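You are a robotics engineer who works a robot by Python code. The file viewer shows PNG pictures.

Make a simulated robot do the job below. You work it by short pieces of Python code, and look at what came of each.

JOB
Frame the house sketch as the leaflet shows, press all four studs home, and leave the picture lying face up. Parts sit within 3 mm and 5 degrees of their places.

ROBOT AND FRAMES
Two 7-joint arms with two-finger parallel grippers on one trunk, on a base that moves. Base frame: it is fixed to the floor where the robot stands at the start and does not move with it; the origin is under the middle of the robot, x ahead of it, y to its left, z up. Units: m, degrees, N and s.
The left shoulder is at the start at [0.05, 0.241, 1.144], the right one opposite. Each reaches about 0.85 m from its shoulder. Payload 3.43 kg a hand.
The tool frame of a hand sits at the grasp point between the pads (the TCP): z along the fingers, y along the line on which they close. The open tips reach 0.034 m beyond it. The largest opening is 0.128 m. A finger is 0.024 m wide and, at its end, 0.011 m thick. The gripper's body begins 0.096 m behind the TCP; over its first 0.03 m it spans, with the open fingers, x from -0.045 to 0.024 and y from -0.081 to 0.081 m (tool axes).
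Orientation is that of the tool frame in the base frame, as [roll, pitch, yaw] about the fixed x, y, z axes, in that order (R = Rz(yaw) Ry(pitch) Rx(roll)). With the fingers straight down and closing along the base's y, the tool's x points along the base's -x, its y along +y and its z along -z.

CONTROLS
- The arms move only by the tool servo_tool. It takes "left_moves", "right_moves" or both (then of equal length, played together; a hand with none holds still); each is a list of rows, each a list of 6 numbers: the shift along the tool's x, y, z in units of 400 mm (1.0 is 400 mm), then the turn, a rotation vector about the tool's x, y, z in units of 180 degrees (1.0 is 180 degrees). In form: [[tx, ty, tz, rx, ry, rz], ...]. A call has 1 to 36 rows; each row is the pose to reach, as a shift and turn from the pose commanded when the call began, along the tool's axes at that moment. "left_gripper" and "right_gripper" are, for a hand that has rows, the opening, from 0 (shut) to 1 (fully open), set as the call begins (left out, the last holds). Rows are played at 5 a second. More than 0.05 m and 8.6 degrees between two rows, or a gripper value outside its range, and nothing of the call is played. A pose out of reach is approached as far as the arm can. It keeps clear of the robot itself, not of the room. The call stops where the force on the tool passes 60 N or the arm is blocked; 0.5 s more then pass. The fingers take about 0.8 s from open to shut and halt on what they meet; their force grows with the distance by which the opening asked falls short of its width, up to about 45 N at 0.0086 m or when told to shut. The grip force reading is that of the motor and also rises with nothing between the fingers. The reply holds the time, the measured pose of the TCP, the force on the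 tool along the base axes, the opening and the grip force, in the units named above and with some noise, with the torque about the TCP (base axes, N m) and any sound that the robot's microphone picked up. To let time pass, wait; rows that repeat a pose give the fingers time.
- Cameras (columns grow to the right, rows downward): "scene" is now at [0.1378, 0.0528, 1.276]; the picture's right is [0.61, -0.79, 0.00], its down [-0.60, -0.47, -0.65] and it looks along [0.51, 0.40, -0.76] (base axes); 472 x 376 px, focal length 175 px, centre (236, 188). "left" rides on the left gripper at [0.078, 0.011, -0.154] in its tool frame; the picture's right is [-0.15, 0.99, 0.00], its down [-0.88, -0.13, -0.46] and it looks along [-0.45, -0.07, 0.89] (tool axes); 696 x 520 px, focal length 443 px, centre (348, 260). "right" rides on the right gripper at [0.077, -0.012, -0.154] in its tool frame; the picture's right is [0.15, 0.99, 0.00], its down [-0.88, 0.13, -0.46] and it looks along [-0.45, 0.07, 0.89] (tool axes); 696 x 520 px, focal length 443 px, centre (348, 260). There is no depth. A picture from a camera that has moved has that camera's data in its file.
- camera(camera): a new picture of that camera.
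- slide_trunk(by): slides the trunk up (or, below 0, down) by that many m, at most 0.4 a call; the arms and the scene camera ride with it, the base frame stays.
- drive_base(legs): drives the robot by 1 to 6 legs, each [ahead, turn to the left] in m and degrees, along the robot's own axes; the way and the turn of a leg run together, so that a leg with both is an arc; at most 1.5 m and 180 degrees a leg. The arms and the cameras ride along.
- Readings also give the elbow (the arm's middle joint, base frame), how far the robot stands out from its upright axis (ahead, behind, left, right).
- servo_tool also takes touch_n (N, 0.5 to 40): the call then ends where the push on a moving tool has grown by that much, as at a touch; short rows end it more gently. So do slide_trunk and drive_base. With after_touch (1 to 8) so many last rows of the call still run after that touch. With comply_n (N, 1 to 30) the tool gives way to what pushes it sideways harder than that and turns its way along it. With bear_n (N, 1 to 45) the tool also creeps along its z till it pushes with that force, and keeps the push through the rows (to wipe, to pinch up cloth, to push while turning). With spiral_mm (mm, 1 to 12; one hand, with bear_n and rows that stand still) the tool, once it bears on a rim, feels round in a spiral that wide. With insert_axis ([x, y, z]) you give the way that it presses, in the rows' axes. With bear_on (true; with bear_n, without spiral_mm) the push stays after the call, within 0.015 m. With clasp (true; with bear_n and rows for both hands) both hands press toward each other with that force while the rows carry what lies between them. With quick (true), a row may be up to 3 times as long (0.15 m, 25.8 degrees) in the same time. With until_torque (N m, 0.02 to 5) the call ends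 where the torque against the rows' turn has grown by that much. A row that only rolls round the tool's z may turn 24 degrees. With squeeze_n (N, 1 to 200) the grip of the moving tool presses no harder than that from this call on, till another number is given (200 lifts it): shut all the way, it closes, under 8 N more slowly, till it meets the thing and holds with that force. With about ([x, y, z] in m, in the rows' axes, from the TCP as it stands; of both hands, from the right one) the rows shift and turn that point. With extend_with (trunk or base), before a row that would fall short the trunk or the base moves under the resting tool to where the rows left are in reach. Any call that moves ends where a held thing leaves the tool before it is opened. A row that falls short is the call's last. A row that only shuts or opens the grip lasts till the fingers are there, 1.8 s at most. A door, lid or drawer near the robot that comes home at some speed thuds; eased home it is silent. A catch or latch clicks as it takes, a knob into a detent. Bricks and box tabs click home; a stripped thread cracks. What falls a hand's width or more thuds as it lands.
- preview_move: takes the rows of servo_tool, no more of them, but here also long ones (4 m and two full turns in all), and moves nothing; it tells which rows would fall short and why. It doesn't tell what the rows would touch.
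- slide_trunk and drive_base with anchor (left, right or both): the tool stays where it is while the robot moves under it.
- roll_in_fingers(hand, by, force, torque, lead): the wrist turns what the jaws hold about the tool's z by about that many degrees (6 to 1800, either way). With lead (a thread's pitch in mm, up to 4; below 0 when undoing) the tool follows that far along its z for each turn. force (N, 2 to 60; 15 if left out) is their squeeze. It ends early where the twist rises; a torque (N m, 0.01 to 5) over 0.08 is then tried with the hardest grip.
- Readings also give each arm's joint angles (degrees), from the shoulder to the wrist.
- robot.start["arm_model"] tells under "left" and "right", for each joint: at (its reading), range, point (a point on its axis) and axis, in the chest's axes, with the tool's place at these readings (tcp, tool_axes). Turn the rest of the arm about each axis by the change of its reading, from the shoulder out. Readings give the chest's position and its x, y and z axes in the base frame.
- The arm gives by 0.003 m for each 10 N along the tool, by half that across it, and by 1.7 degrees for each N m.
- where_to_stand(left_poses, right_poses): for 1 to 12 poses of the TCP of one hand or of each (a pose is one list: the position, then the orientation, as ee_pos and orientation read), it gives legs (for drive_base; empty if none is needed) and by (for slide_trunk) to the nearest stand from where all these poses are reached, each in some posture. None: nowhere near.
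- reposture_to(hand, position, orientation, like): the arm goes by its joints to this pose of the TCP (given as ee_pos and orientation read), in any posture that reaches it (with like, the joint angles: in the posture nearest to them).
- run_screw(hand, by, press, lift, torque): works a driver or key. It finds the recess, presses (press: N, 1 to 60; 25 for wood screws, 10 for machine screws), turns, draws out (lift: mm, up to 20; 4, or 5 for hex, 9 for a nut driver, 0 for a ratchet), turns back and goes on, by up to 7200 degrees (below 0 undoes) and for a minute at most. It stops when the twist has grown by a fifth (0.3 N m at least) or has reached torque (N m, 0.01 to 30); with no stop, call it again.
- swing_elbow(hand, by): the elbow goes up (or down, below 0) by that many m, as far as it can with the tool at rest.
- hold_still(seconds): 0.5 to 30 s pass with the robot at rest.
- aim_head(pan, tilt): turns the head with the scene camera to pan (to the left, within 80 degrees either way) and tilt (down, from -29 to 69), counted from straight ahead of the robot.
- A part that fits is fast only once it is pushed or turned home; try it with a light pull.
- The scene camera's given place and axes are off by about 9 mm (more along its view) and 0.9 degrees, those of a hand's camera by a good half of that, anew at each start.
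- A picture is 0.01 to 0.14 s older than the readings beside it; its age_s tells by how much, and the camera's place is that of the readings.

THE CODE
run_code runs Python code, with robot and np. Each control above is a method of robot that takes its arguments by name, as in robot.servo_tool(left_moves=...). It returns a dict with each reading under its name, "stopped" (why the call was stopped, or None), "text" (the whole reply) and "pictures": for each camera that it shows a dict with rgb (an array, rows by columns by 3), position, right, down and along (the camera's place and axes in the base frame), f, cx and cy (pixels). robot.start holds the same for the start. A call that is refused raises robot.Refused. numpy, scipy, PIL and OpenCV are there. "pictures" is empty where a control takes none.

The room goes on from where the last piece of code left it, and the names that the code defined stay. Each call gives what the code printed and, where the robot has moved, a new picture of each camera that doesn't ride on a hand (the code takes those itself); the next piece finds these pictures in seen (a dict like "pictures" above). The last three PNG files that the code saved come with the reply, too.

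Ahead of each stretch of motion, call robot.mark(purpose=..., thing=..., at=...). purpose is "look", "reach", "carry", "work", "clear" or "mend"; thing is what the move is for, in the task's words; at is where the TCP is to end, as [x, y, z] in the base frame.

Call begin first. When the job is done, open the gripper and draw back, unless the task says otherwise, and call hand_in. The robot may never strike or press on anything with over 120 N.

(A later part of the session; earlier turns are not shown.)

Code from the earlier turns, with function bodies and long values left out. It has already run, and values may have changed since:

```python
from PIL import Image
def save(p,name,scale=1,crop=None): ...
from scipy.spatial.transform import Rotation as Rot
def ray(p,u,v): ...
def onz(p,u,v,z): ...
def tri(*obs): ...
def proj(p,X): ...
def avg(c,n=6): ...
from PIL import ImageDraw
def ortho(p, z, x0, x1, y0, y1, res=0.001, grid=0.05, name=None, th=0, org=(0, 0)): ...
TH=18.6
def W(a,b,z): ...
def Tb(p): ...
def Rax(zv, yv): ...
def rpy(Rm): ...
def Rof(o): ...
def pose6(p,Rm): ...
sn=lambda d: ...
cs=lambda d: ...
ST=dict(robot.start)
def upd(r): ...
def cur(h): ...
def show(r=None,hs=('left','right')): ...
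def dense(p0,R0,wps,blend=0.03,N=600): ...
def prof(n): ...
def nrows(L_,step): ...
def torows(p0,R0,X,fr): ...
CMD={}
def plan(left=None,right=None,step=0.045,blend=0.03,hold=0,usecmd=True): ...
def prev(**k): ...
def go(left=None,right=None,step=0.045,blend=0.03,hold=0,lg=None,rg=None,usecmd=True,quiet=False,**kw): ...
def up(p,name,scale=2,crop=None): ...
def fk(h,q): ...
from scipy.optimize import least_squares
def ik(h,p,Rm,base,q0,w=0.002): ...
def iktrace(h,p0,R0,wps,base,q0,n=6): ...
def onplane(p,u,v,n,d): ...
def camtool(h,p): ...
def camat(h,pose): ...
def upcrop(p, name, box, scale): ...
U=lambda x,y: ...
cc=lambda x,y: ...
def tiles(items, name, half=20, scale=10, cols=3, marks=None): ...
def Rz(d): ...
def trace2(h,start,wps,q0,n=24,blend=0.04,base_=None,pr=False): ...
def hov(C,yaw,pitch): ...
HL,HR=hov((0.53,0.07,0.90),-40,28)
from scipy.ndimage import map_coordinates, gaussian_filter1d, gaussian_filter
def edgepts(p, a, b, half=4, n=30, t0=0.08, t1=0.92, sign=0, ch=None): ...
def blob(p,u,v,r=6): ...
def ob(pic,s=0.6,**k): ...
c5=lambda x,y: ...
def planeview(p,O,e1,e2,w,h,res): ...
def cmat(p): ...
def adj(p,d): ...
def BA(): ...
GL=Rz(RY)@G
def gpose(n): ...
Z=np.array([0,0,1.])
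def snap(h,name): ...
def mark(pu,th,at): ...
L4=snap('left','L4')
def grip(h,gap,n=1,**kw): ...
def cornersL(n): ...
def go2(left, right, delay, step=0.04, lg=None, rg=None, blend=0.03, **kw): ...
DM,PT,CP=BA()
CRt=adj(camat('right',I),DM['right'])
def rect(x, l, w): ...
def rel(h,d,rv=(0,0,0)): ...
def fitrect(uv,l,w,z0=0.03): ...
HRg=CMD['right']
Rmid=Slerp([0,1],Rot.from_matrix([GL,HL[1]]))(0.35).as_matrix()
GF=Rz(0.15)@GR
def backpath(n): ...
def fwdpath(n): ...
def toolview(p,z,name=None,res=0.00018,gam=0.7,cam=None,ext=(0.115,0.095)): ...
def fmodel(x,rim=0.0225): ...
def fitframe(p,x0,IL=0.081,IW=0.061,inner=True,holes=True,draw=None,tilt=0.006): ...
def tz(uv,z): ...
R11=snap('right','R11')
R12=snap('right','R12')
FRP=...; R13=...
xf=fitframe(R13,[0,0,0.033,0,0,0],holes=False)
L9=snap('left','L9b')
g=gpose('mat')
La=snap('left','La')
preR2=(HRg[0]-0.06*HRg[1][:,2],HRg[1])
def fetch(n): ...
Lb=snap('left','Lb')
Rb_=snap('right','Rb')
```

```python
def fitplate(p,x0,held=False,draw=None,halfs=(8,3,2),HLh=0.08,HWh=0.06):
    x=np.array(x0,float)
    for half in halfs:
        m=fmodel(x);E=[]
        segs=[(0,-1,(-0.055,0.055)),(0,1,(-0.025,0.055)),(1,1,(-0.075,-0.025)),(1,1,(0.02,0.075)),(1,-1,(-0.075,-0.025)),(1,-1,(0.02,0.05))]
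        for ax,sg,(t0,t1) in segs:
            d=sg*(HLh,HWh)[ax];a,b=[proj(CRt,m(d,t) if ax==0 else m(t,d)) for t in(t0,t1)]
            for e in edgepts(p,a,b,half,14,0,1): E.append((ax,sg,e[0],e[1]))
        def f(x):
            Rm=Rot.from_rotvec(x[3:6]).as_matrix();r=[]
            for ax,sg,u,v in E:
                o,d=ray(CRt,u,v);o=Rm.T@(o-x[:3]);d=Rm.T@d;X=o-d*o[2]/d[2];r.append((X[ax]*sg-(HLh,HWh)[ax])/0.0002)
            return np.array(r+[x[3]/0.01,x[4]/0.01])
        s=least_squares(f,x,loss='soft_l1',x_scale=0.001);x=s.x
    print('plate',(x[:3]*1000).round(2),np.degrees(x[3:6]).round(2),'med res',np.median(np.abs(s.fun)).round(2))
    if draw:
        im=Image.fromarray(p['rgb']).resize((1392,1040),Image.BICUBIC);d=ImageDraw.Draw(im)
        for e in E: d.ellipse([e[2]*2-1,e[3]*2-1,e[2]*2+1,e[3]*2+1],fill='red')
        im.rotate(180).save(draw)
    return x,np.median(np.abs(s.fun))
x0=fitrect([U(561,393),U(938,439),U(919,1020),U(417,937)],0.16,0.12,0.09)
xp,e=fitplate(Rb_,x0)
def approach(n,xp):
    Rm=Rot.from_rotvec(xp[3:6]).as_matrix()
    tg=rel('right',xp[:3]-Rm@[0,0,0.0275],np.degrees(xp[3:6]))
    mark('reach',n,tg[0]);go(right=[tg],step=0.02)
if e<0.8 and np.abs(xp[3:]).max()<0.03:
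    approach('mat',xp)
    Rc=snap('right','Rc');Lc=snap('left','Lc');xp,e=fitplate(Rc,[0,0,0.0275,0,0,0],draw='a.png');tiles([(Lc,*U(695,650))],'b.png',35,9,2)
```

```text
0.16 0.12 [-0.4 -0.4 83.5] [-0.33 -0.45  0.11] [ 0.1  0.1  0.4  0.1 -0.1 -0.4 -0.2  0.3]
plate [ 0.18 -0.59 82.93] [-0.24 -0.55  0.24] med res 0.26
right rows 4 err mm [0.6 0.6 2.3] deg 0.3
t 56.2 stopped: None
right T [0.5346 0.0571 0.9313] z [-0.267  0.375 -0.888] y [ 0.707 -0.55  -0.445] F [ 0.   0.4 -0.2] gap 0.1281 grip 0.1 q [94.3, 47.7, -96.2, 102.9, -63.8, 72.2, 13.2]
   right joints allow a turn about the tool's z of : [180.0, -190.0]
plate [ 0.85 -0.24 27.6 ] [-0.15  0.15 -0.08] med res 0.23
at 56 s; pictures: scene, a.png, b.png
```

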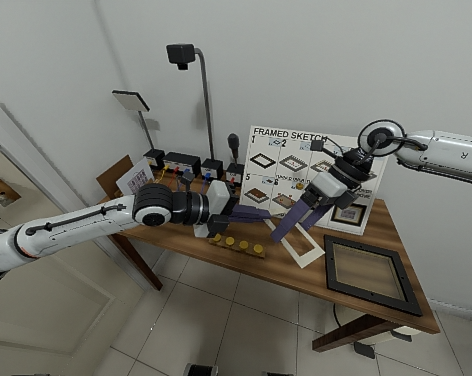

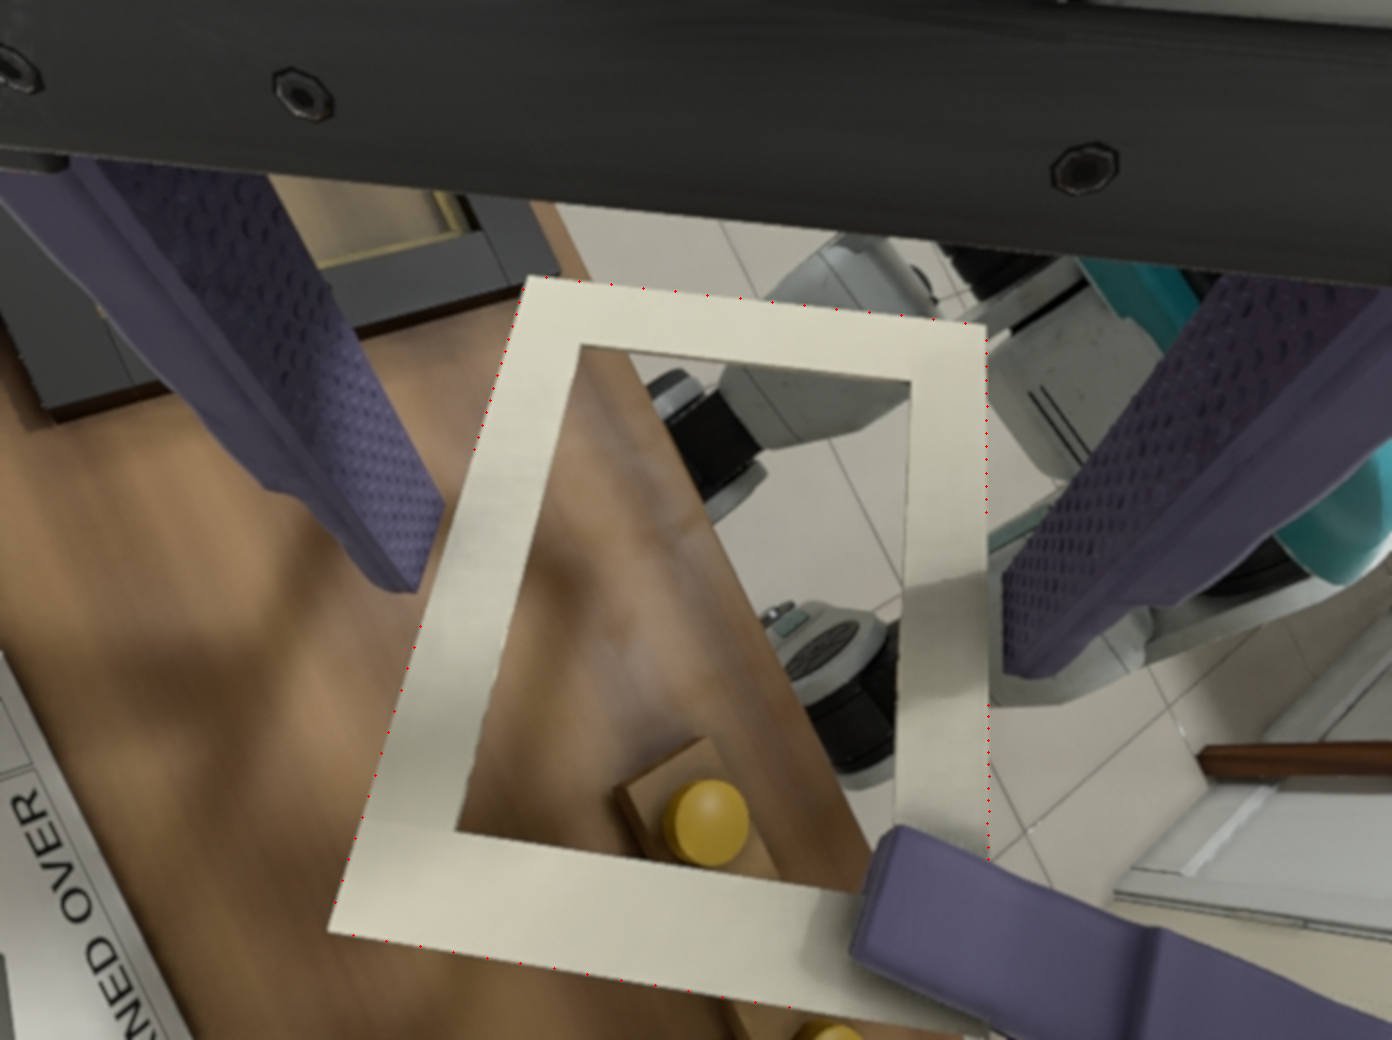

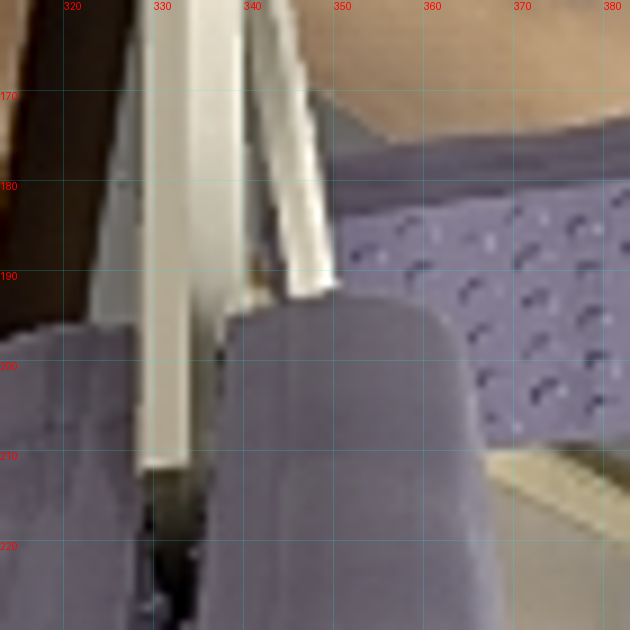

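```python
XF0=np.array([0.00033,-0.00038,0.0342,0,0,np.radians(0.13)])
def handover(n,nxt,xp):
    grip('right',0)
    if not(0.117<ST['right_finger_gap']<0.1215 and ST['right_grasp_force']>10): return None
    mark('clear',n,HL[0]);grip('left',0.02)
    p=snap('right','h'+n);xp,e=fitplate(p,xp,halfs=(4,2))
    tg=(FRP[0]+FRP[1]@[XF0[0]-xp[0],XF0[1]-xp[1],-0.001],FRP[1]@Rot.from_rotvec([0,0,XF0[5]-xp[5]]).as_matrix())
    pth=[(W(0.55,-0.145,0.88),tg[1]),(tg[0]+0.015*Z,tg[1]),tg]
    a=plan(left=nxt,step=0.04,blend=0.02);b=plan(right=pth,step=0.034,blend=0.015)['right_moves']
    b=b[:-1]+[list(np.array(b[-2])*0.25+np.array(b[-1])*0.75),b[-1],b[-1]]
    b=[[0.0]*6]*3+[[float(v) for v in r_] for r_ in b];l=a['left_moves'];N=max(len(l),len(b))
    l=l+[l[-1]]*(N-len(l));b=b+[b[-1]]*(N-len(b))
    r=robot.preview_move(left_moves=l,right_moves=b);print(N,r['text'])
    if 'every row' not in r['text']: return xp
    mark('carry',n,tg[0])
    r=upd(robot.servo_tool(left_moves=l,right_moves=b));show(r)
    for h,w in(('left',nxt[-1]),('right',tg)):
        if r['stopped'] is None and np.linalg.norm(cur(h)[0]-w[0])<0.006: CMD[h]=w
        else: CMD.pop(h,None);print('lost',h)
    return xp
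xp=handover('mat',backpath('sketch'),xp)
Rd=snap('right','Rd');xp,e=fitplate(Rd,xp,halfs=(3,2))
def fitframe2(p,z=0.035,draw=None):
    x=np.array([0,0,z,0,0,0]);OL,OW=0.081+0.0219,0.061+0.0219
    for half in(7,3,2):
        m=fmodel(x);E=[]
        for ax,sg,(t0,t1) in[(0,-1,(-0.075,0.075)),(1,1,(-0.1,-0.04)),(1,1,(0.02,0.09)),(1,-1,(-0.1,-0.055)),(1,-1,(0.02,0.07))]:
            d=sg*(OL,OW)[ax];a,b=[proj(CRt,m(d,t) if ax==0 else m(t,d)) for t in(t0,t1)]
            for e in edgepts(p,a,b,half,20,0,1): E.append((ax,sg,e[0],e[1]))
        def f(x):
            Rm=Rot.from_rotvec(x[3:6]).as_matrix();r=[]
            for ax,sg,u,v in E:
                o,d=ray(CRt,u,v);o=Rm.T@(o-x[:3]);d=Rm.T@d;X=o-d*o[2]/d[2];r.append((X[ax]*sg-(OL,OW)[ax])/0.0002)
            return np.array(r+[x[3]/0.001,x[4]/0.001])
        s=least_squares(f,x,loss='soft_l1',x_scale=0.001);x=s.x
    print('frame',(x[:3]*1000).round(2),np.degrees(x[3:6]).round(2),'med res',np.median(np.abs(s.fun)).round(2));return x
fitframe2(R13);xf=fitframe2(Rd);up(Rd,'a.png',2)
```

```text
t 57.2 stopped: None
right T [0.5345 0.0572 0.9312] z [-0.267  0.375 -0.888] y [ 0.707 -0.55  -0.445] F [-1.4 -0.1  1.4] gap 0.119 grip 16.6 q [94.3, 47.7, -96.2, 102.9, -63.8, 72.2, 13.2]
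   left_mean force : [0.07, -0.03, -0.11]
   right_mean force : [0.0, 0.03, -0.52]
   right joints allow a turn about the tool's z of : [180.0, -190.0]
t 58.0 stopped: None
left T [0.521  0.1581 0.9427] z [ 0.509 -0.725 -0.463] y [ 0.264 -0.38   0.886] F [ 0.4 -0.3 -0.8] gap 0.0201 grip 0.1 q [53.5, 45.2, -67.4, 123.8, 61.4, -37.2, -84.5]
   left_mean force : [-0.23, 0.06, 0.05]
   right_mean force : [-0.37, -0.33, -0.03]
   left joints allow a turn about the tool's z of : [240.0, -290.0]
plate [ 0.92 -0.08 27.33] [-0.13  0.17 -0.08] med res 0.19
25 every row is in reach
t 63.3 stopped: None
left T [0.5573 0.6365 0.9756] z [ 0.262  0.011 -0.965] y [-0.066  0.998 -0.007] F [ 0.3 -0.3  0.4] gap 0.0201 grip 0.0 q [73.1, 55.7, -50.6, 74.3, 72.7, -96.0, 2.8]
right T [ 0.5506 -0.1562  0.8297] z [ 0.002  0.003 -1.   ] y [ 1.    -0.     0.002] F [-1.4 -0.1 -0.3] gap 0.119 grip 16.8 q [92.0, 70.9, -107.5, 115.9, -96.4, 75.6, -31.0]
   left joints allow a turn about the tool's z of : [170.0, -170.0]
   right joints allow a turn about the tool's z of : [200.0, -140.0]
plate [ 1.04 -0.11 26.9 ] [-0.22  0.24 -0.08] med res 0.27
frame [ 0.16 -0.32 34.11] [ 0.02 -0.    0.14] med res 0.37
frame [-0.21 -0.69 34.34] [ 0.16  0.   -0.31] med res 0.34
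at 63 s; pictures: scene, a.png
```

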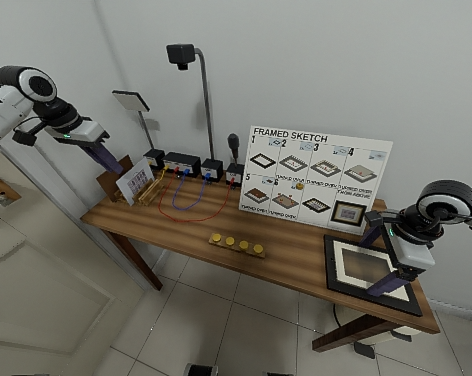

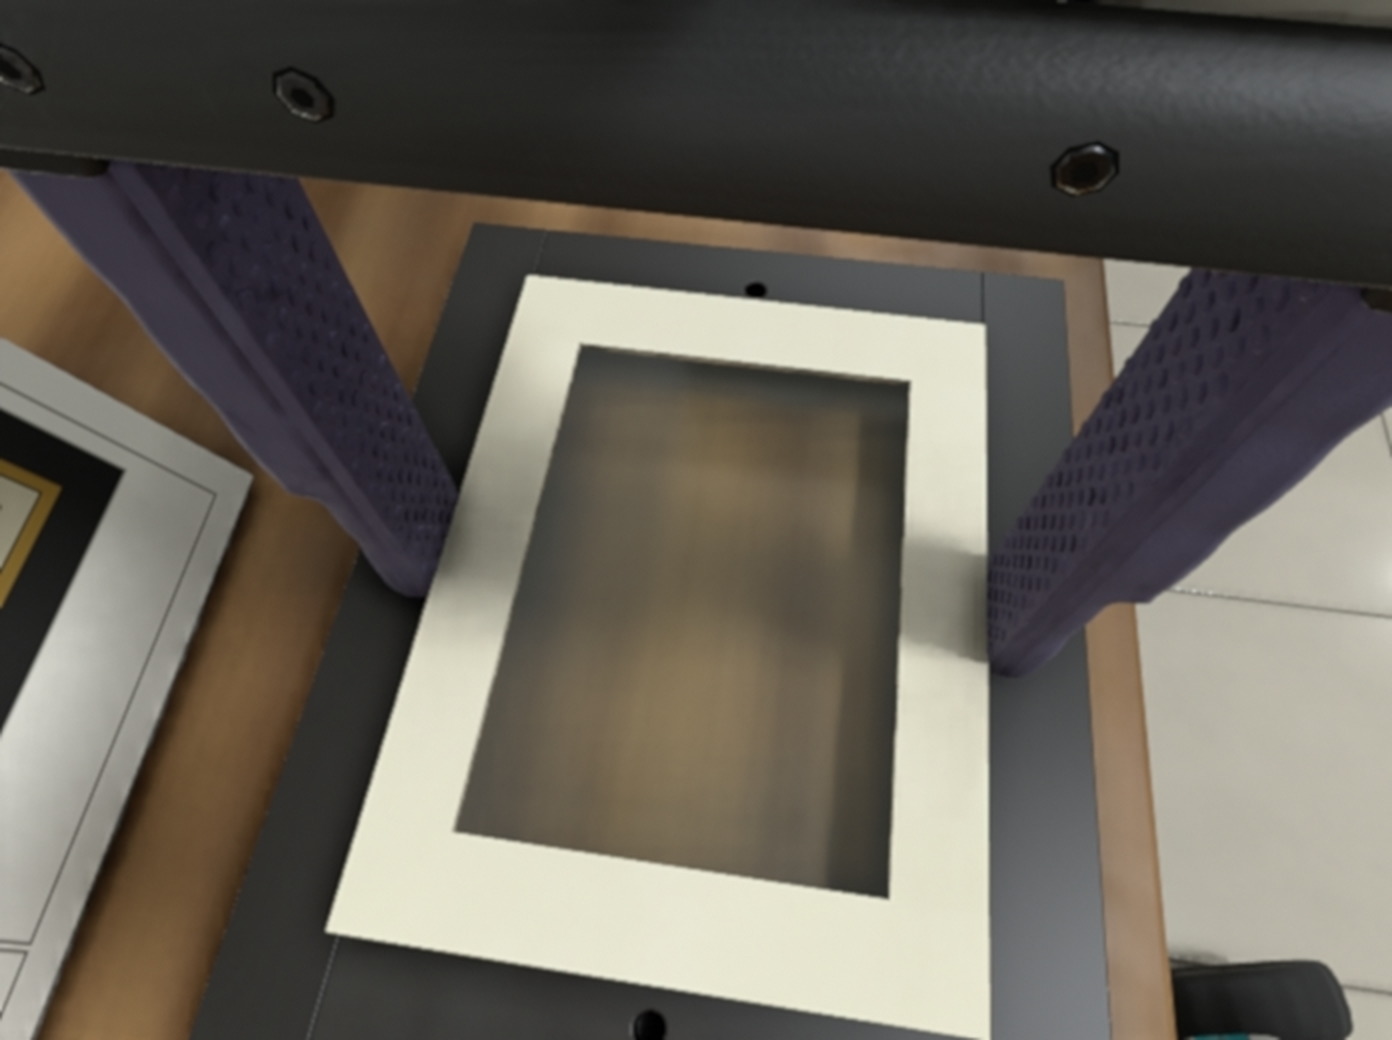

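```python
def holefit(p,c0,z,r0=0.0032,cam=None):
    cam=cam or CRt;g=p['rgb'].astype(float).mean(2);c=np.array(c0,float);r=r0
    for it in range(3):
        pts=[]
        for a in np.radians(np.arange(0,360,10)):
            d=np.array([np.cos(a),np.sin(a)]);rr=np.linspace(0.0005,0.0062,58) if it==0 else np.linspace(r-0.0015,r+0.002,36)
            uv=np.array([proj(cam,[*(c+q*d),z]) for q in rr])
            if uv[:,1].min()<1: continue
            pr=map_coordinates(g,[uv[:,1]-.5,uv[:,0]-.5],order=1);gr=gaussian_filter1d(pr,2,order=1,mode='nearest');pts.append(c+rr[np.argmax(gr)]*d)
        pts=np.array(pts);s=least_squares(lambda x:np.append((np.linalg.norm(pts-x[:2],axis=1)-x[2])/0.00015,(x[2]-r0)/0.00005),[*c,r],loss='soft_l1',x_scale=0.001);c,r=s.x[:2],s.x[2]
    return c,r
print('R13',holefit(R13,[0.088,0],0.034),'Rd',holefit(Rd,[0.088,0],0.0345),'R11',holefit(R11,[0.089,-0.001],0.034))
e=edgepts(R13,proj(CRt,[0.0815,-0.03,0.034]),proj(CRt,[0.0815,0.04,0.034]),5,8);print([tz(q[:2],0.034)[0].round(1) for q in e])
e=edgepts(R13,proj(CRt,[-0.0808,-0.05,0.034]),proj(CRt,[-0.0808,0.05,0.034]),3,8);print([tz(q[:2],0.0338)[0].round(1) for q in e])
print('right hole',holefit(R13,[-0.088,0],0.034))
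```

```text
R13 (array([ 0.0885, -0.0002]), np.float64(0.003095652372166413)) Rd (array([ 0.088 , -0.0012]), np.float64(0.0030394135572011697)) R11 (array([ 0.0893, -0.001 ]), np.float64(0.003124280217296251))
[np.float64(80.7), np.float64(80.7), np.float64(80.7), np.float64(80.6), np.float64(80.6), np.float64(80.4), np.float64(80.4), np.float64(80.2)]
[np.float64(-80.2), np.float64(-80.2), np.float64(-80.3), np.float64(-80.3), np.float64(-80.4), np.float64(-80.4), np.float64(-80.5), np.float64(-80.5)]
right hole (array([-0.0879, -0.0006]), np.float64(0.002663593231531339))
at 63 s; pictures: none, as the robot has not moved
```

```python
def margin(xf,xp):
    d=xf-xp;return max(abs(d[0])+0.06*abs(d[5]),abs(d[1])+0.08*abs(d[5]))*1000
def trim_release(n,xf,xp,tol=0.7):
    global FRP,XF0
    for i in range(3):
        m=margin(xf,xp);print('off',round(m,2))
        if m<tol: break
        if i==2: return None
        d=xf-xp
        go(right=[rel('right',[0.9*d[0],0.9*d[1],max(0,xf[2]-0.0342)],[0,0,0.6*np.degrees(d[5])])],step=0.004,hold=1,quiet=True)
        p=snap('right','t'+n);xf=fitframe2(p)
    mark('clear',n,CMD['right'][0]);grip('right',0.128)
    p=snap('right','r'+n);XF0=fitframe2(p);FRP=CMD['right'];up(p,'a.png',2);return p
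Re=trim_release('mat',xf,xp)
if Re is not None: fitplate(Re,[XF0[0],XF0[1],0.039,0,0,0],halfs=(4,3,2))
```

```text
off 1.49
frame [ 1.01  0.04 34.39] [ 0.14 -0.01 -0.32] med res 0.34
off 0.48
t 64.7 stopped: None
right T [ 0.5508 -0.1574  0.8295] z [ 0.002  0.003 -1.   ] y [ 1.    -0.     0.002] F [0.2 0.2 0.1] gap 0.128 grip 0.0 q [92.0, 71.2, -107.5, 116.1, -96.5, 75.6, -31.1]
   left_mean force : [0.13, -0.08, 0.05]
   right_mean force : [-0.04, -0.09, 0.13]
   right joints allow a turn about the tool's z of : [200.0, -140.0]
frame [ 1.12 -0.73 34.35] [ 0.14 -0.02 -0.33] med res 0.32
plate [ 1.43 -0.32 38.16] [ 0.04 -0.24 -0.27] med res 0.06
at 65 s; pictures: scene, a.png
```

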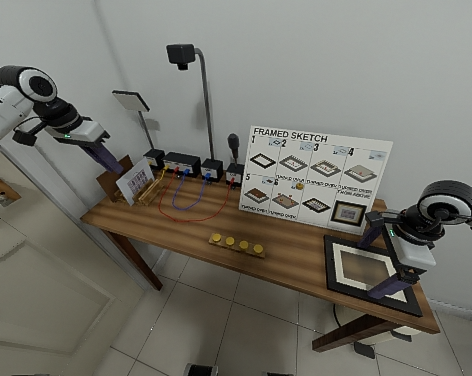

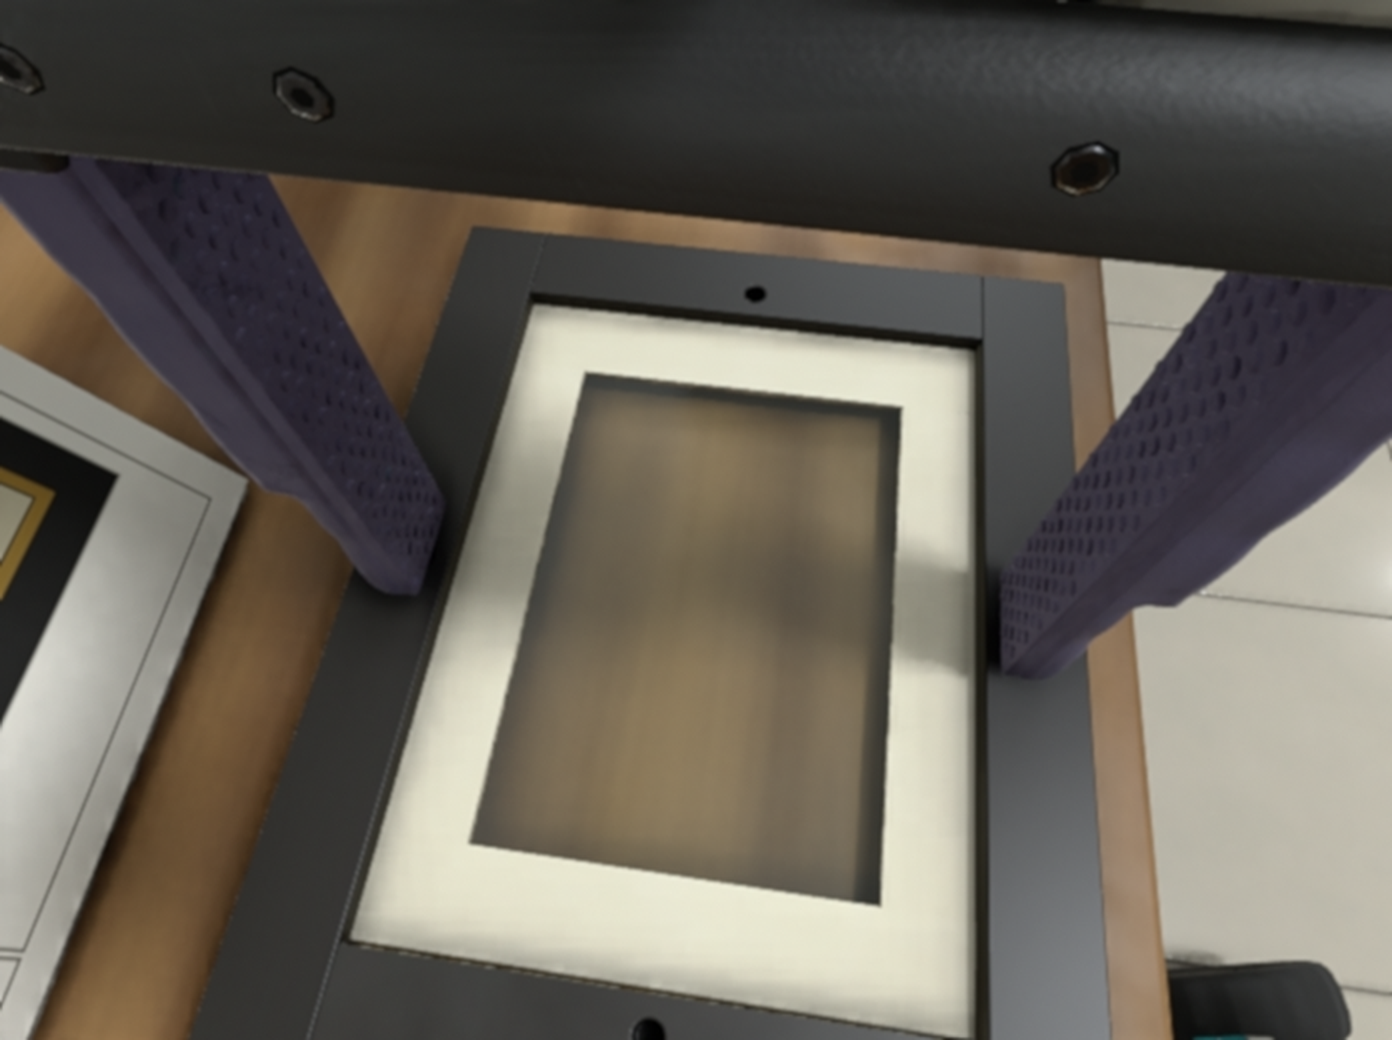

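```python
g=gpose('sketch');mark('reach','sketch',g)
r=go(left=[(g,GL)],step=0.018)
Lf=snap('left','Lf');up(Lf,'c.png',1)
if r['stopped'] is None and np.linalg.norm(ST['left_wrist_force'])<3 and fetch('sketch'):
    Lg=snap('left','Lg');Rg=snap('right','Rg');xp,e=fitplate(Rg,[0,-0.0005,0.083,0,0,0],draw='b.png')
```

```text
left rows 5 err mm [-1.2 -0.3  0.6] deg 0.41
t 66.2 stopped: None
left T [0.5555 0.6379 0.92  ] z [ 0.264  0.014 -0.965] y [-0.065  0.998 -0.003] F [0.6 0.4 0.9] gap 0.0201 grip 0.1 q [67.4, 57.3, -53.3, 75.6, 73.0, -88.1, 3.0]
   left joints allow a turn about the tool's z of : [170.0, -170.0]
{'left_moves': 27}
every row is in reach
t 67.2 stopped: None
left T [0.5562 0.6381 0.9199] z [ 0.264  0.014 -0.965] y [-0.065  0.998 -0.003] F [ 0.2 -0.3  0.7] gap 0.0006 grip 45.0 q [67.5, 57.3, -53.2, 75.6, 73.0, -88.2, 3.0]
   left_mean force : [0.11, 0.21, -0.03]
   right_mean force : [-0.1, 0.05, 0.0]
   left joints allow a turn about the tool's z of : [170.0, -170.0]
left 27 err [-0.2 -2.4  1.5] 0.36
right 27 err [ 0.3 -0.   0.9] 0.45
t 73.1 stopped: None
left T [0.5229 0.1562 0.9422] z [ 0.509 -0.724 -0.465] y [ 0.264 -0.383  0.885] F [-0.6 -0.5 -0.2] gap 0.0005 grip 45.0 q [54.8, 45.4, -68.6, 123.7, 61.6, -36.8, -83.9]
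right T [0.5493 0.0342 0.9784] z [-0.26   0.385 -0.886] y [ 0.71  -0.545 -0.445] F [0.4 0.7 0.4] gap 0.128 grip 0.1 q [99.2, 50.7, -93.9, 100.7, -59.2, 78.7, 10.6]
   left joints allow a turn about the tool's z of : [240.0, -290.0]
   right joints allow a turn about the tool's z of : [180.0, -190.0]
plate [ 1.95  0.31 83.41] [ 0.04 -0.57  0.3 ] med res 0.29
at 73 s; pictures: scene, c.png, b.png
```

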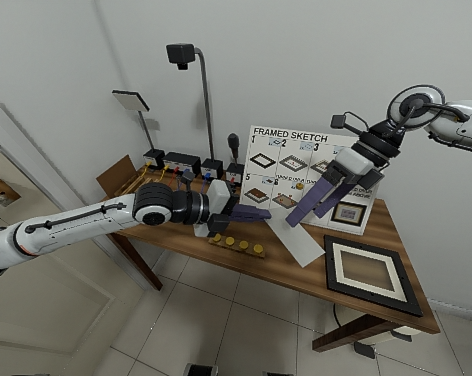

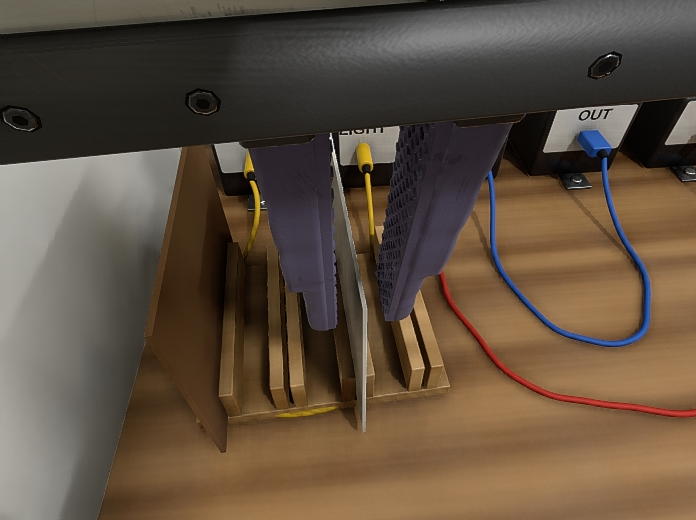

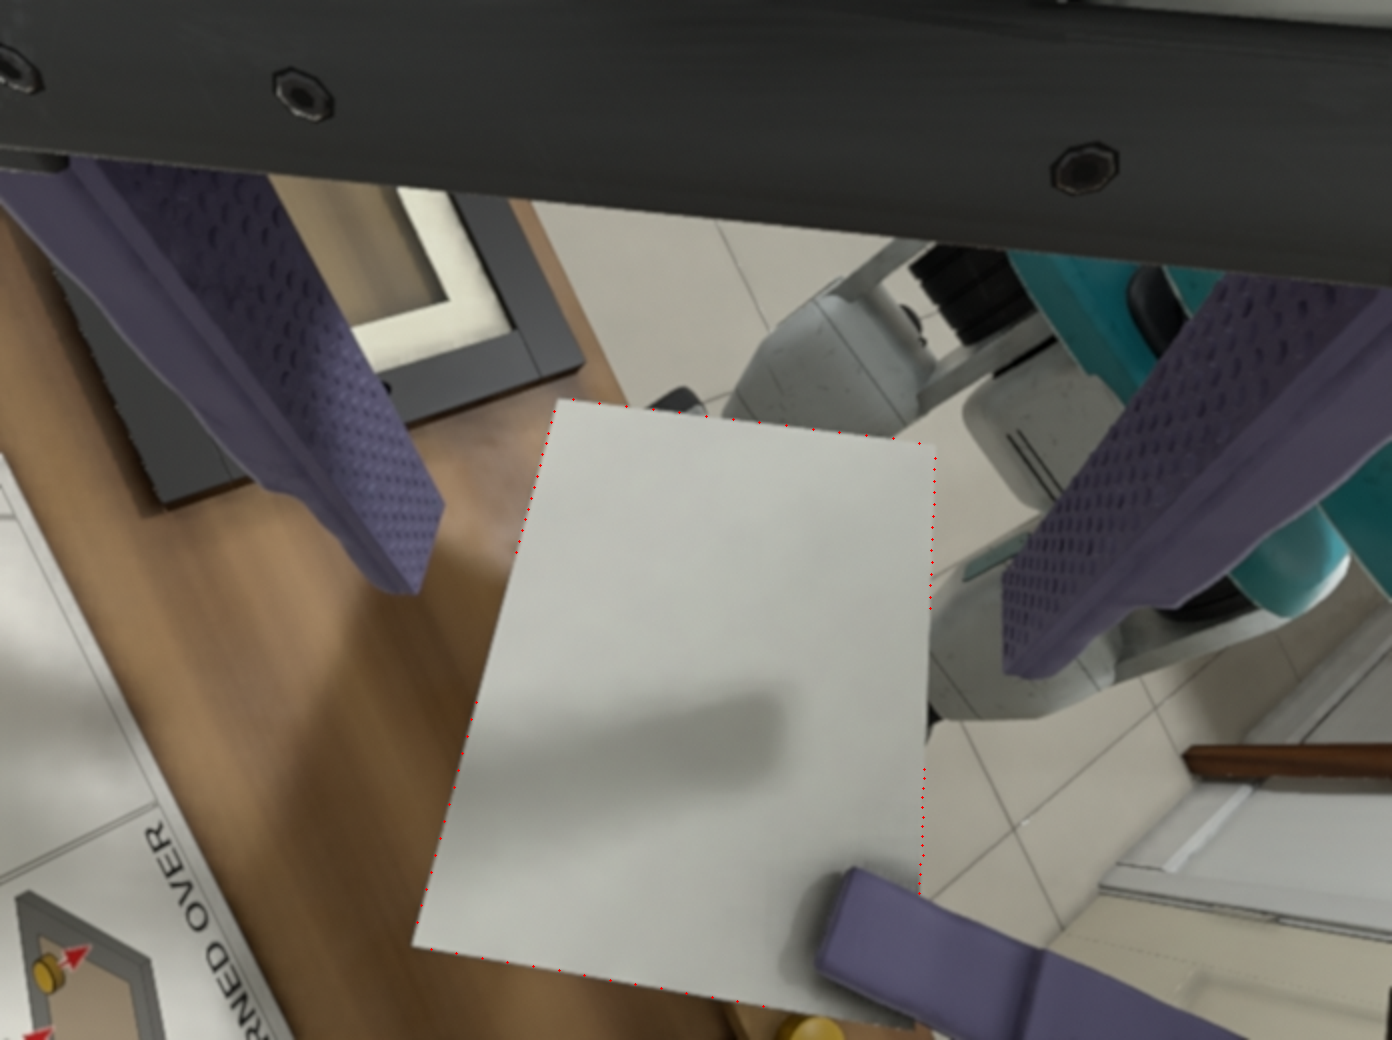

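```python
approach('sketch',xp)
Rh=snap('right','Rh');xp,e=fitplate(Rh,[0,0,0.0275,0,0,0])
ortho(CP['R2'],0.0,0.1,0.7,0.5,1.1,0.0007,name='a.png',th=TH)
print('table left edge',[Tb(onz(CP['L3'],*U(*x),0.7805)) for x in[(404,580),(361,1038)]])
print('L4 wall/table',[Tb(onz(CP['L4'],*U(*x),0.7805)) for x in[(465,290),(333,1038)]])
upcrop(L4,'b.png',(0,280,500,1040),3)
S4=avg('scene',3);save(S4,'c.png',6,(0,100,220,330))
```

```text
right rows 4 err mm [ 1.1  1.6 -1.8] deg 0.39
t 74.1 stopped: None
right T [0.5369 0.059  0.9265] z [-0.269  0.384 -0.883] y [ 0.707 -0.543 -0.452] F [ 0.4  0.6 -0.2] gap 0.128 grip 0.1 q [95.2, 47.3, -97.8, 102.0, -62.7, 71.3, 11.9]
   right joints allow a turn about the tool's z of : [180.0, -190.0]
plate [-1.29 -1.1  25.42] [-0.33 -0.07  0.17] med res 0.26
table left edge [array([0.7295, 0.7854, 0.7805]), array([0.5242, 0.7848, 0.7805])]
L4 wall/table [array([0.861 , 0.7854, 0.7805]), array([0.5065, 0.7847, 0.7805])]
at 74 s; pictures: scene, a.png, b.png, c.png
```

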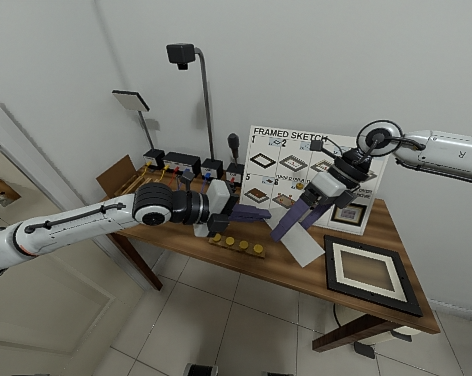

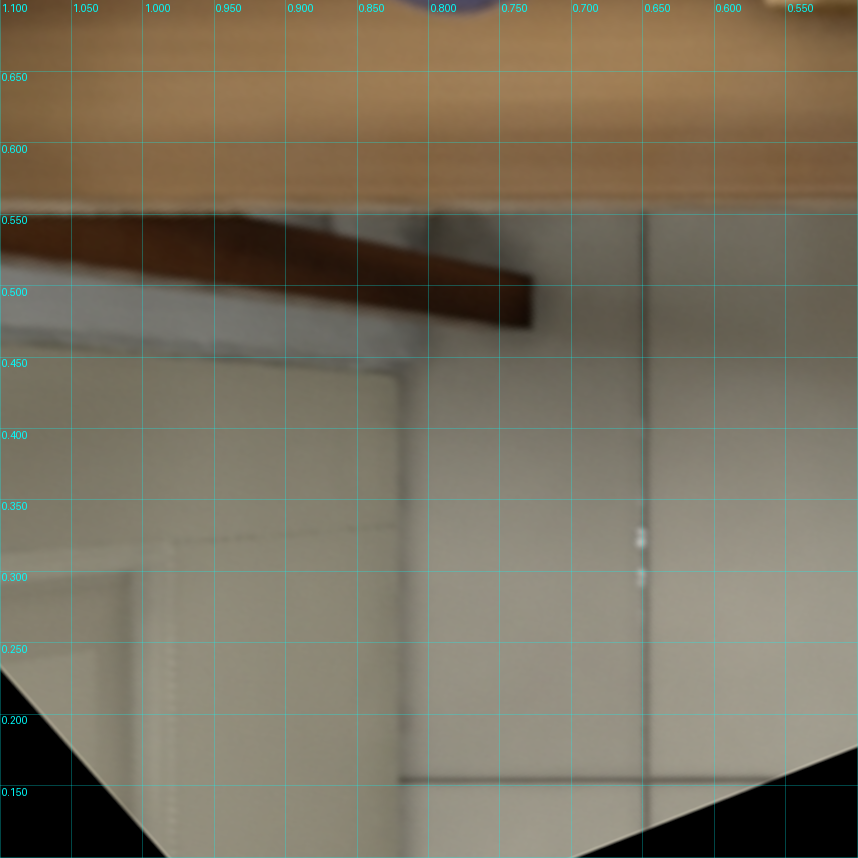

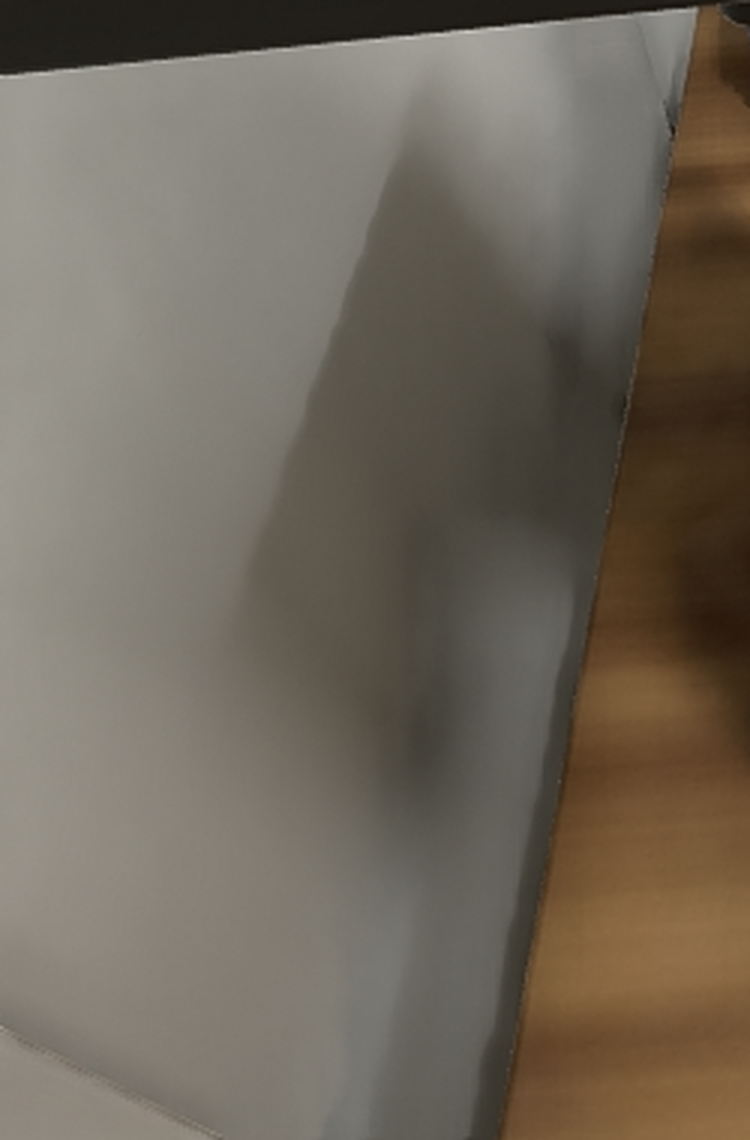

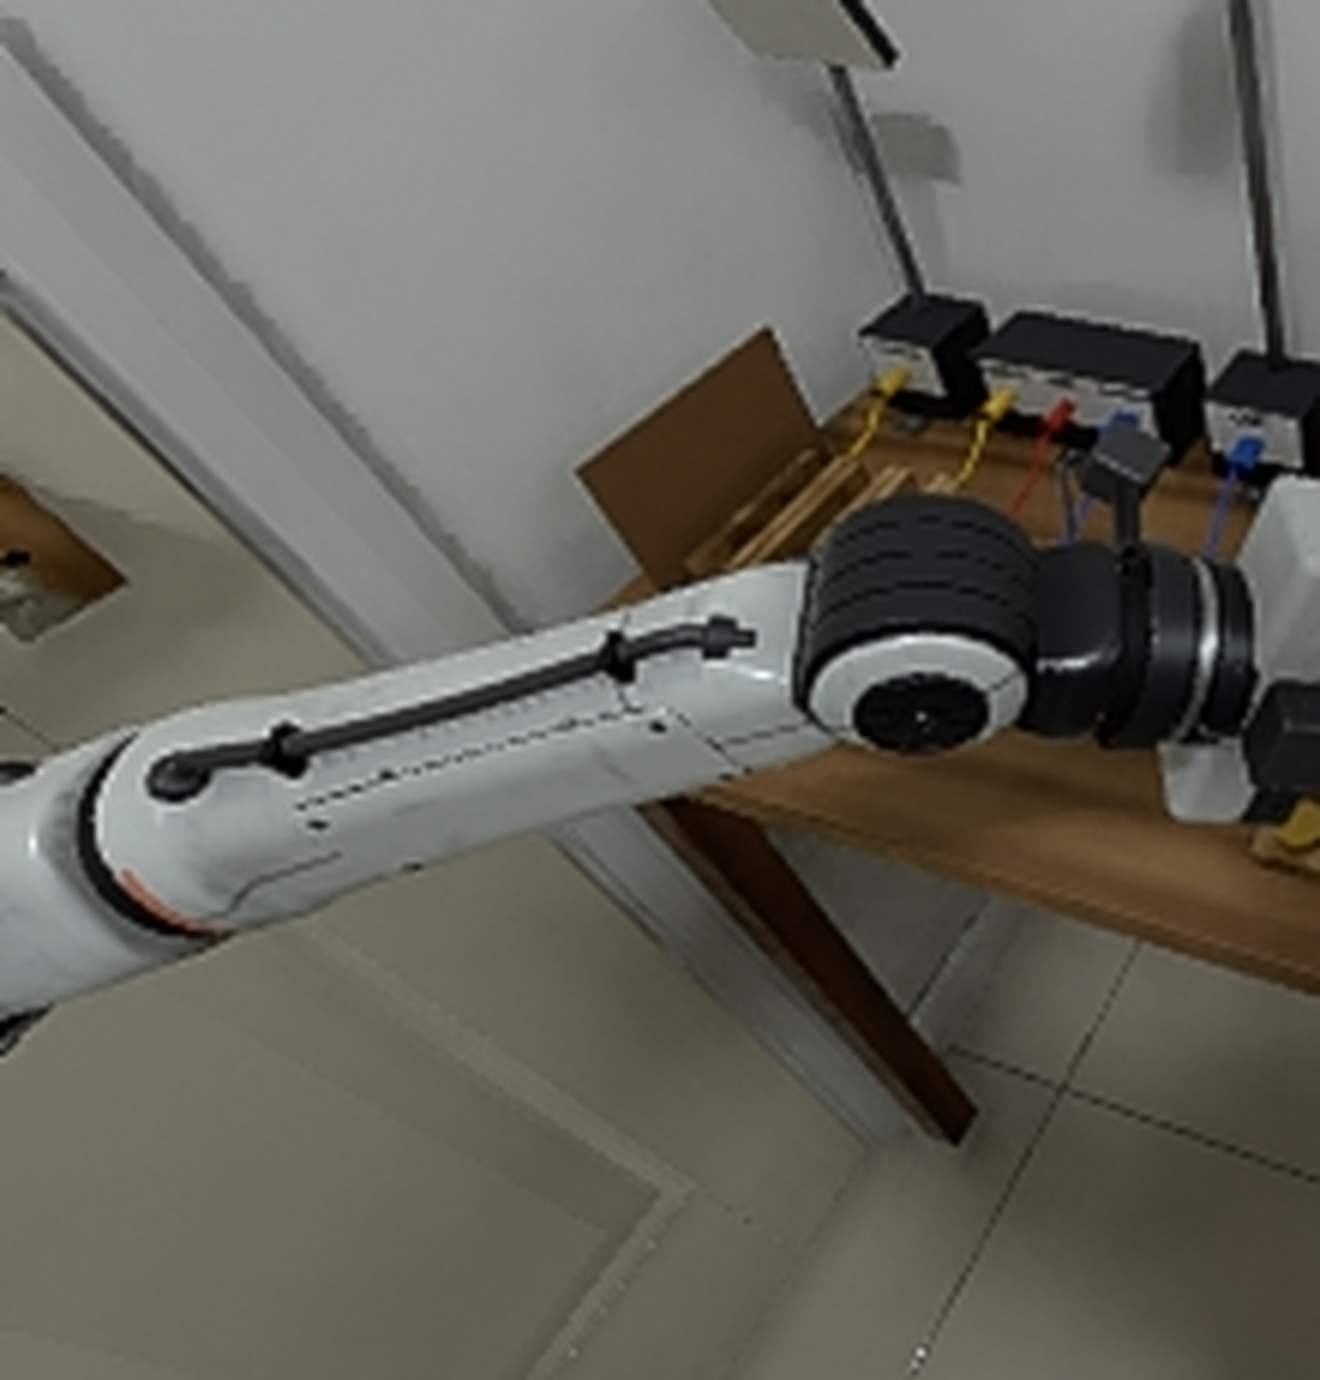

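```python
Rh=snap('right','Rh');xp,e=fitplate(Rh,[0,0,0.0275,0,0,0])
bp=[(HL[0]-0.05*HL[1][:,2],HL[1]),(W(0.55,0.48,1.04),Rmid),(gpose('backing')+0.06*Z+W(0,-0.04,0),GL),(gpose('backing')+0.05*Z,GL)]
if abs(xp[1])<0.0015 and 0.024<xp[2]<0.0295:
    xp=handover('sketch',bp,xp)
    Ri=snap('right','Ri');xp,e=fitplate(Ri,xp,halfs=(3,2));xf=fitframe2(Ri);up(Ri,'a.png',2);print(holefit(Ri,[xf[0]+0.088,xf[1]],xf[2]))
    Li=snap('left','Li');up(Li,'b.png',1)
```

```text
plate [-1.29 -1.08 25.43] [-0.31 -0.09  0.17] med res 0.28
t 75.4 stopped: None
right T [0.5368 0.0589 0.9269] z [-0.271  0.384 -0.882] y [ 0.708 -0.542 -0.453] F [-1.3  1.7  0. ] gap 0.1192 grip 16.8 q [95.2, 47.4, -97.8, 102.0, -62.6, 71.3, 11.8]
   left_mean force : [0.78, -0.55, -0.45]
   right_mean force : [-1.02, 0.61, 0.26]
   right joints allow a turn about the tool's z of : [180.0, -190.0]
t 76.2 stopped: None
left T [0.5217 0.1576 0.9429] z [ 0.51  -0.725 -0.463] y [ 0.265 -0.38   0.886] F [-0.5 -0.3 -0.1] gap 0.0192 grip 0.1 q [54.6, 45.5, -68.5, 123.9, 61.3, -36.8, -83.5]
   left_mean force : [0.83, -1.0, -0.06]
   right_mean force : [-0.9, 1.3, 0.06]
   left joints allow a turn about the tool's z of : [240.0, -290.0]
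plate [-1.25 -0.06 25.43] [-0.43 -0.08 -0.01] med res 0.24
26 every row is in reach
t 81.9 stopped: None
left T [0.5494 0.7149 0.9703] z [ 0.264  0.012 -0.965] y [-0.063  0.998 -0.005] F [-0.2 -0.  -0.1] gap 0.0192 grip 0.0 q [77.3, 55.3, -52.6, 57.0, 72.3, -92.9, -12.9]
right T [ 0.5481 -0.157   0.8302] z [ 0.005  0.004 -1.   ] y [1.    0.009 0.005] F [ 0.   0.1 -0.2] gap 0.1192 grip 17.1 q [91.8, 71.3, -107.0, 116.4, -96.5, 75.8, -31.5]
   left joints allow a turn about the tool's z of : [160.0, -190.0]
   right joints allow a turn about the tool's z of : [200.0, -140.0]
plate [-1.28 -0.13 25.02] [-0.6   0.05 -0.05] med res 0.28
frame [-0.05  0.1  35.98] [ 0.17 -0.04  0.29] med res 0.35
(array([0.0883, 0.0005]), np.float64(0.0030360557277337315))
at 82 s; pictures: scene, a.png, b.png
```

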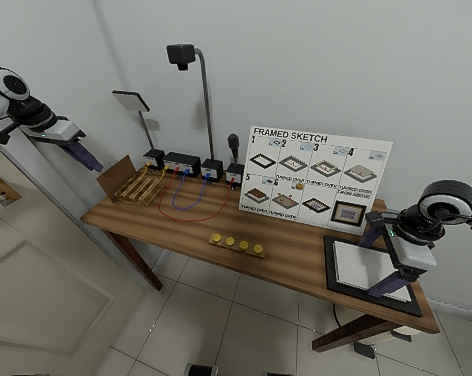

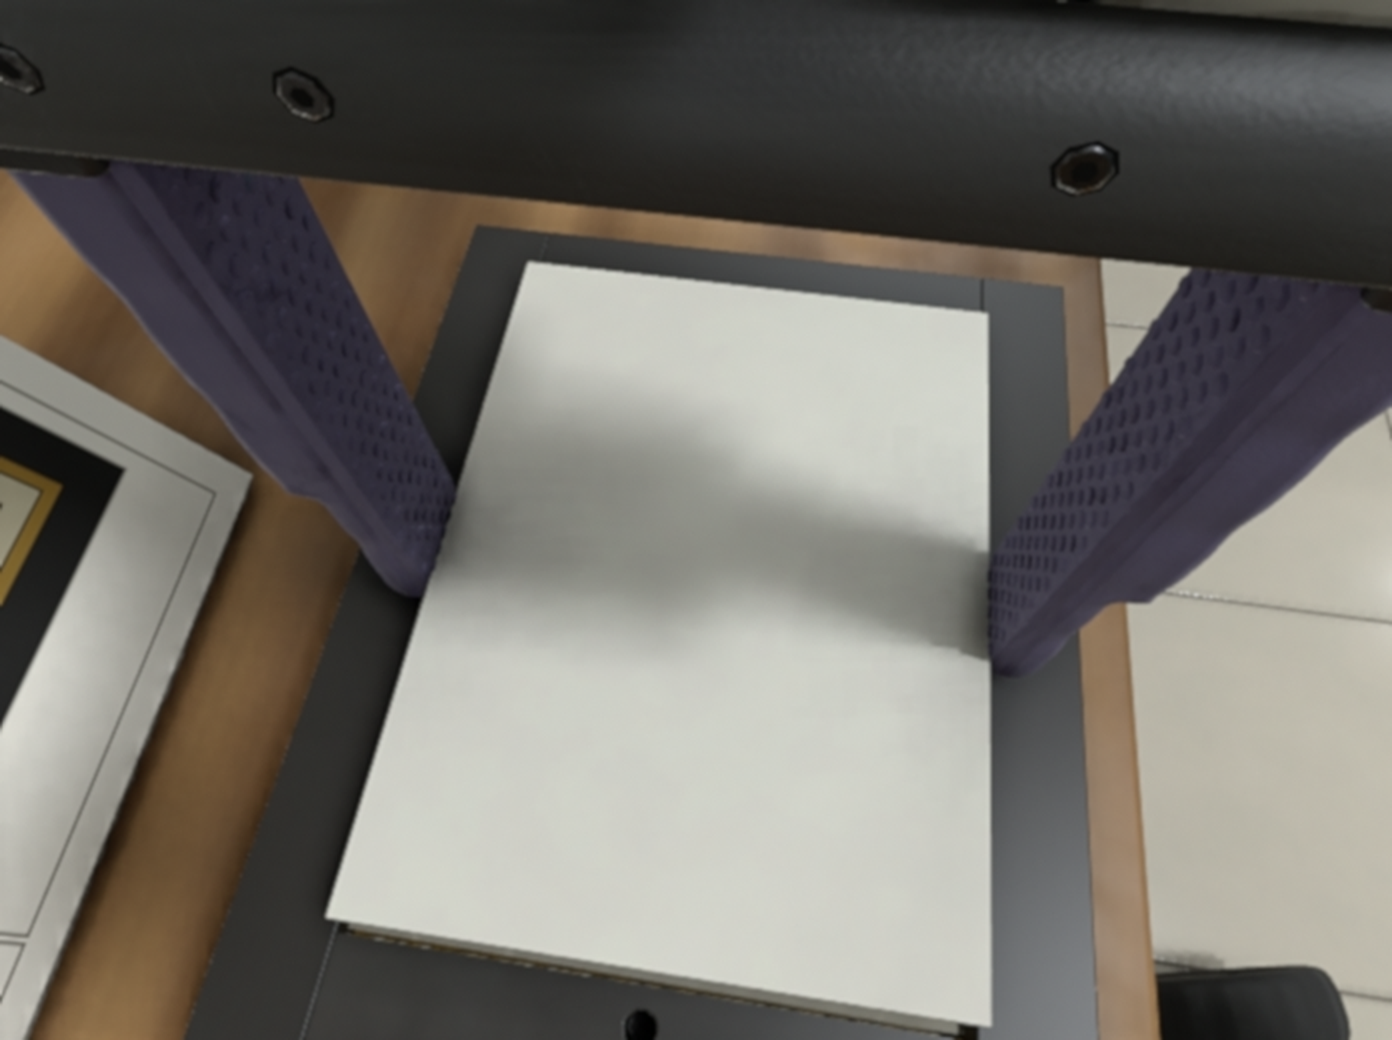

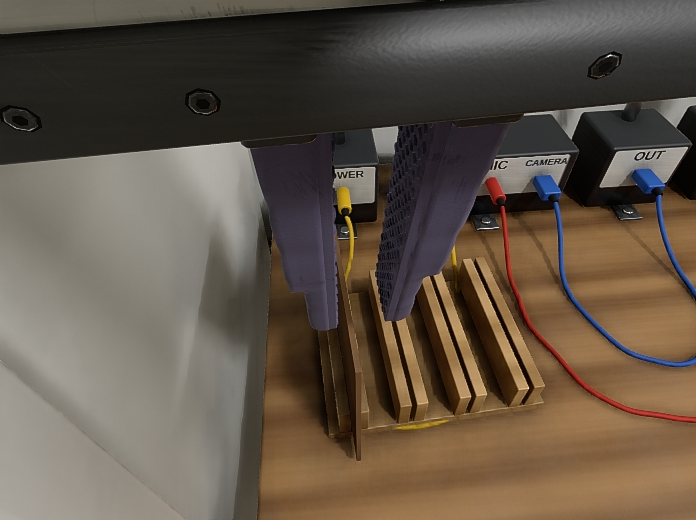

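```python
Rj=trim_release('sketch',xf,xp)
if Rj is not None: fitplate(Rj,[XF0[0],XF0[1],0.037,0,0,0],halfs=(4,3,2))
```

```text
off 1.59
frame [-1.14 -0.65 34.18] [ 0.06  0.   -0.16] med res 0.35
off 0.67
t 83.1 stopped: None
right T [ 0.5502 -0.1532  0.8279] z [ 0.002  0.002 -1.   ] y [ 1.    -0.     0.002] F [ 0.9 -0.6  0. ] gap 0.1281 grip 0.0 q [91.6, 70.8, -107.0, 116.0, -96.5, 75.6, -31.0]
   left_mean force : [-0.15, -0.32, -0.13]
   right_mean force : [-0.01, 0.07, 0.56]
   right joints allow a turn about the tool's z of : [200.0, -140.0]
frame [-1.22 -1.31 34.19] [ 0.04 -0.02 -0.14] med res 0.31
plate [-1.06 -0.28 33.67] [-2.3  -0.24 -0.01] med res 0.54
at 83 s; pictures: scene, a.png
```

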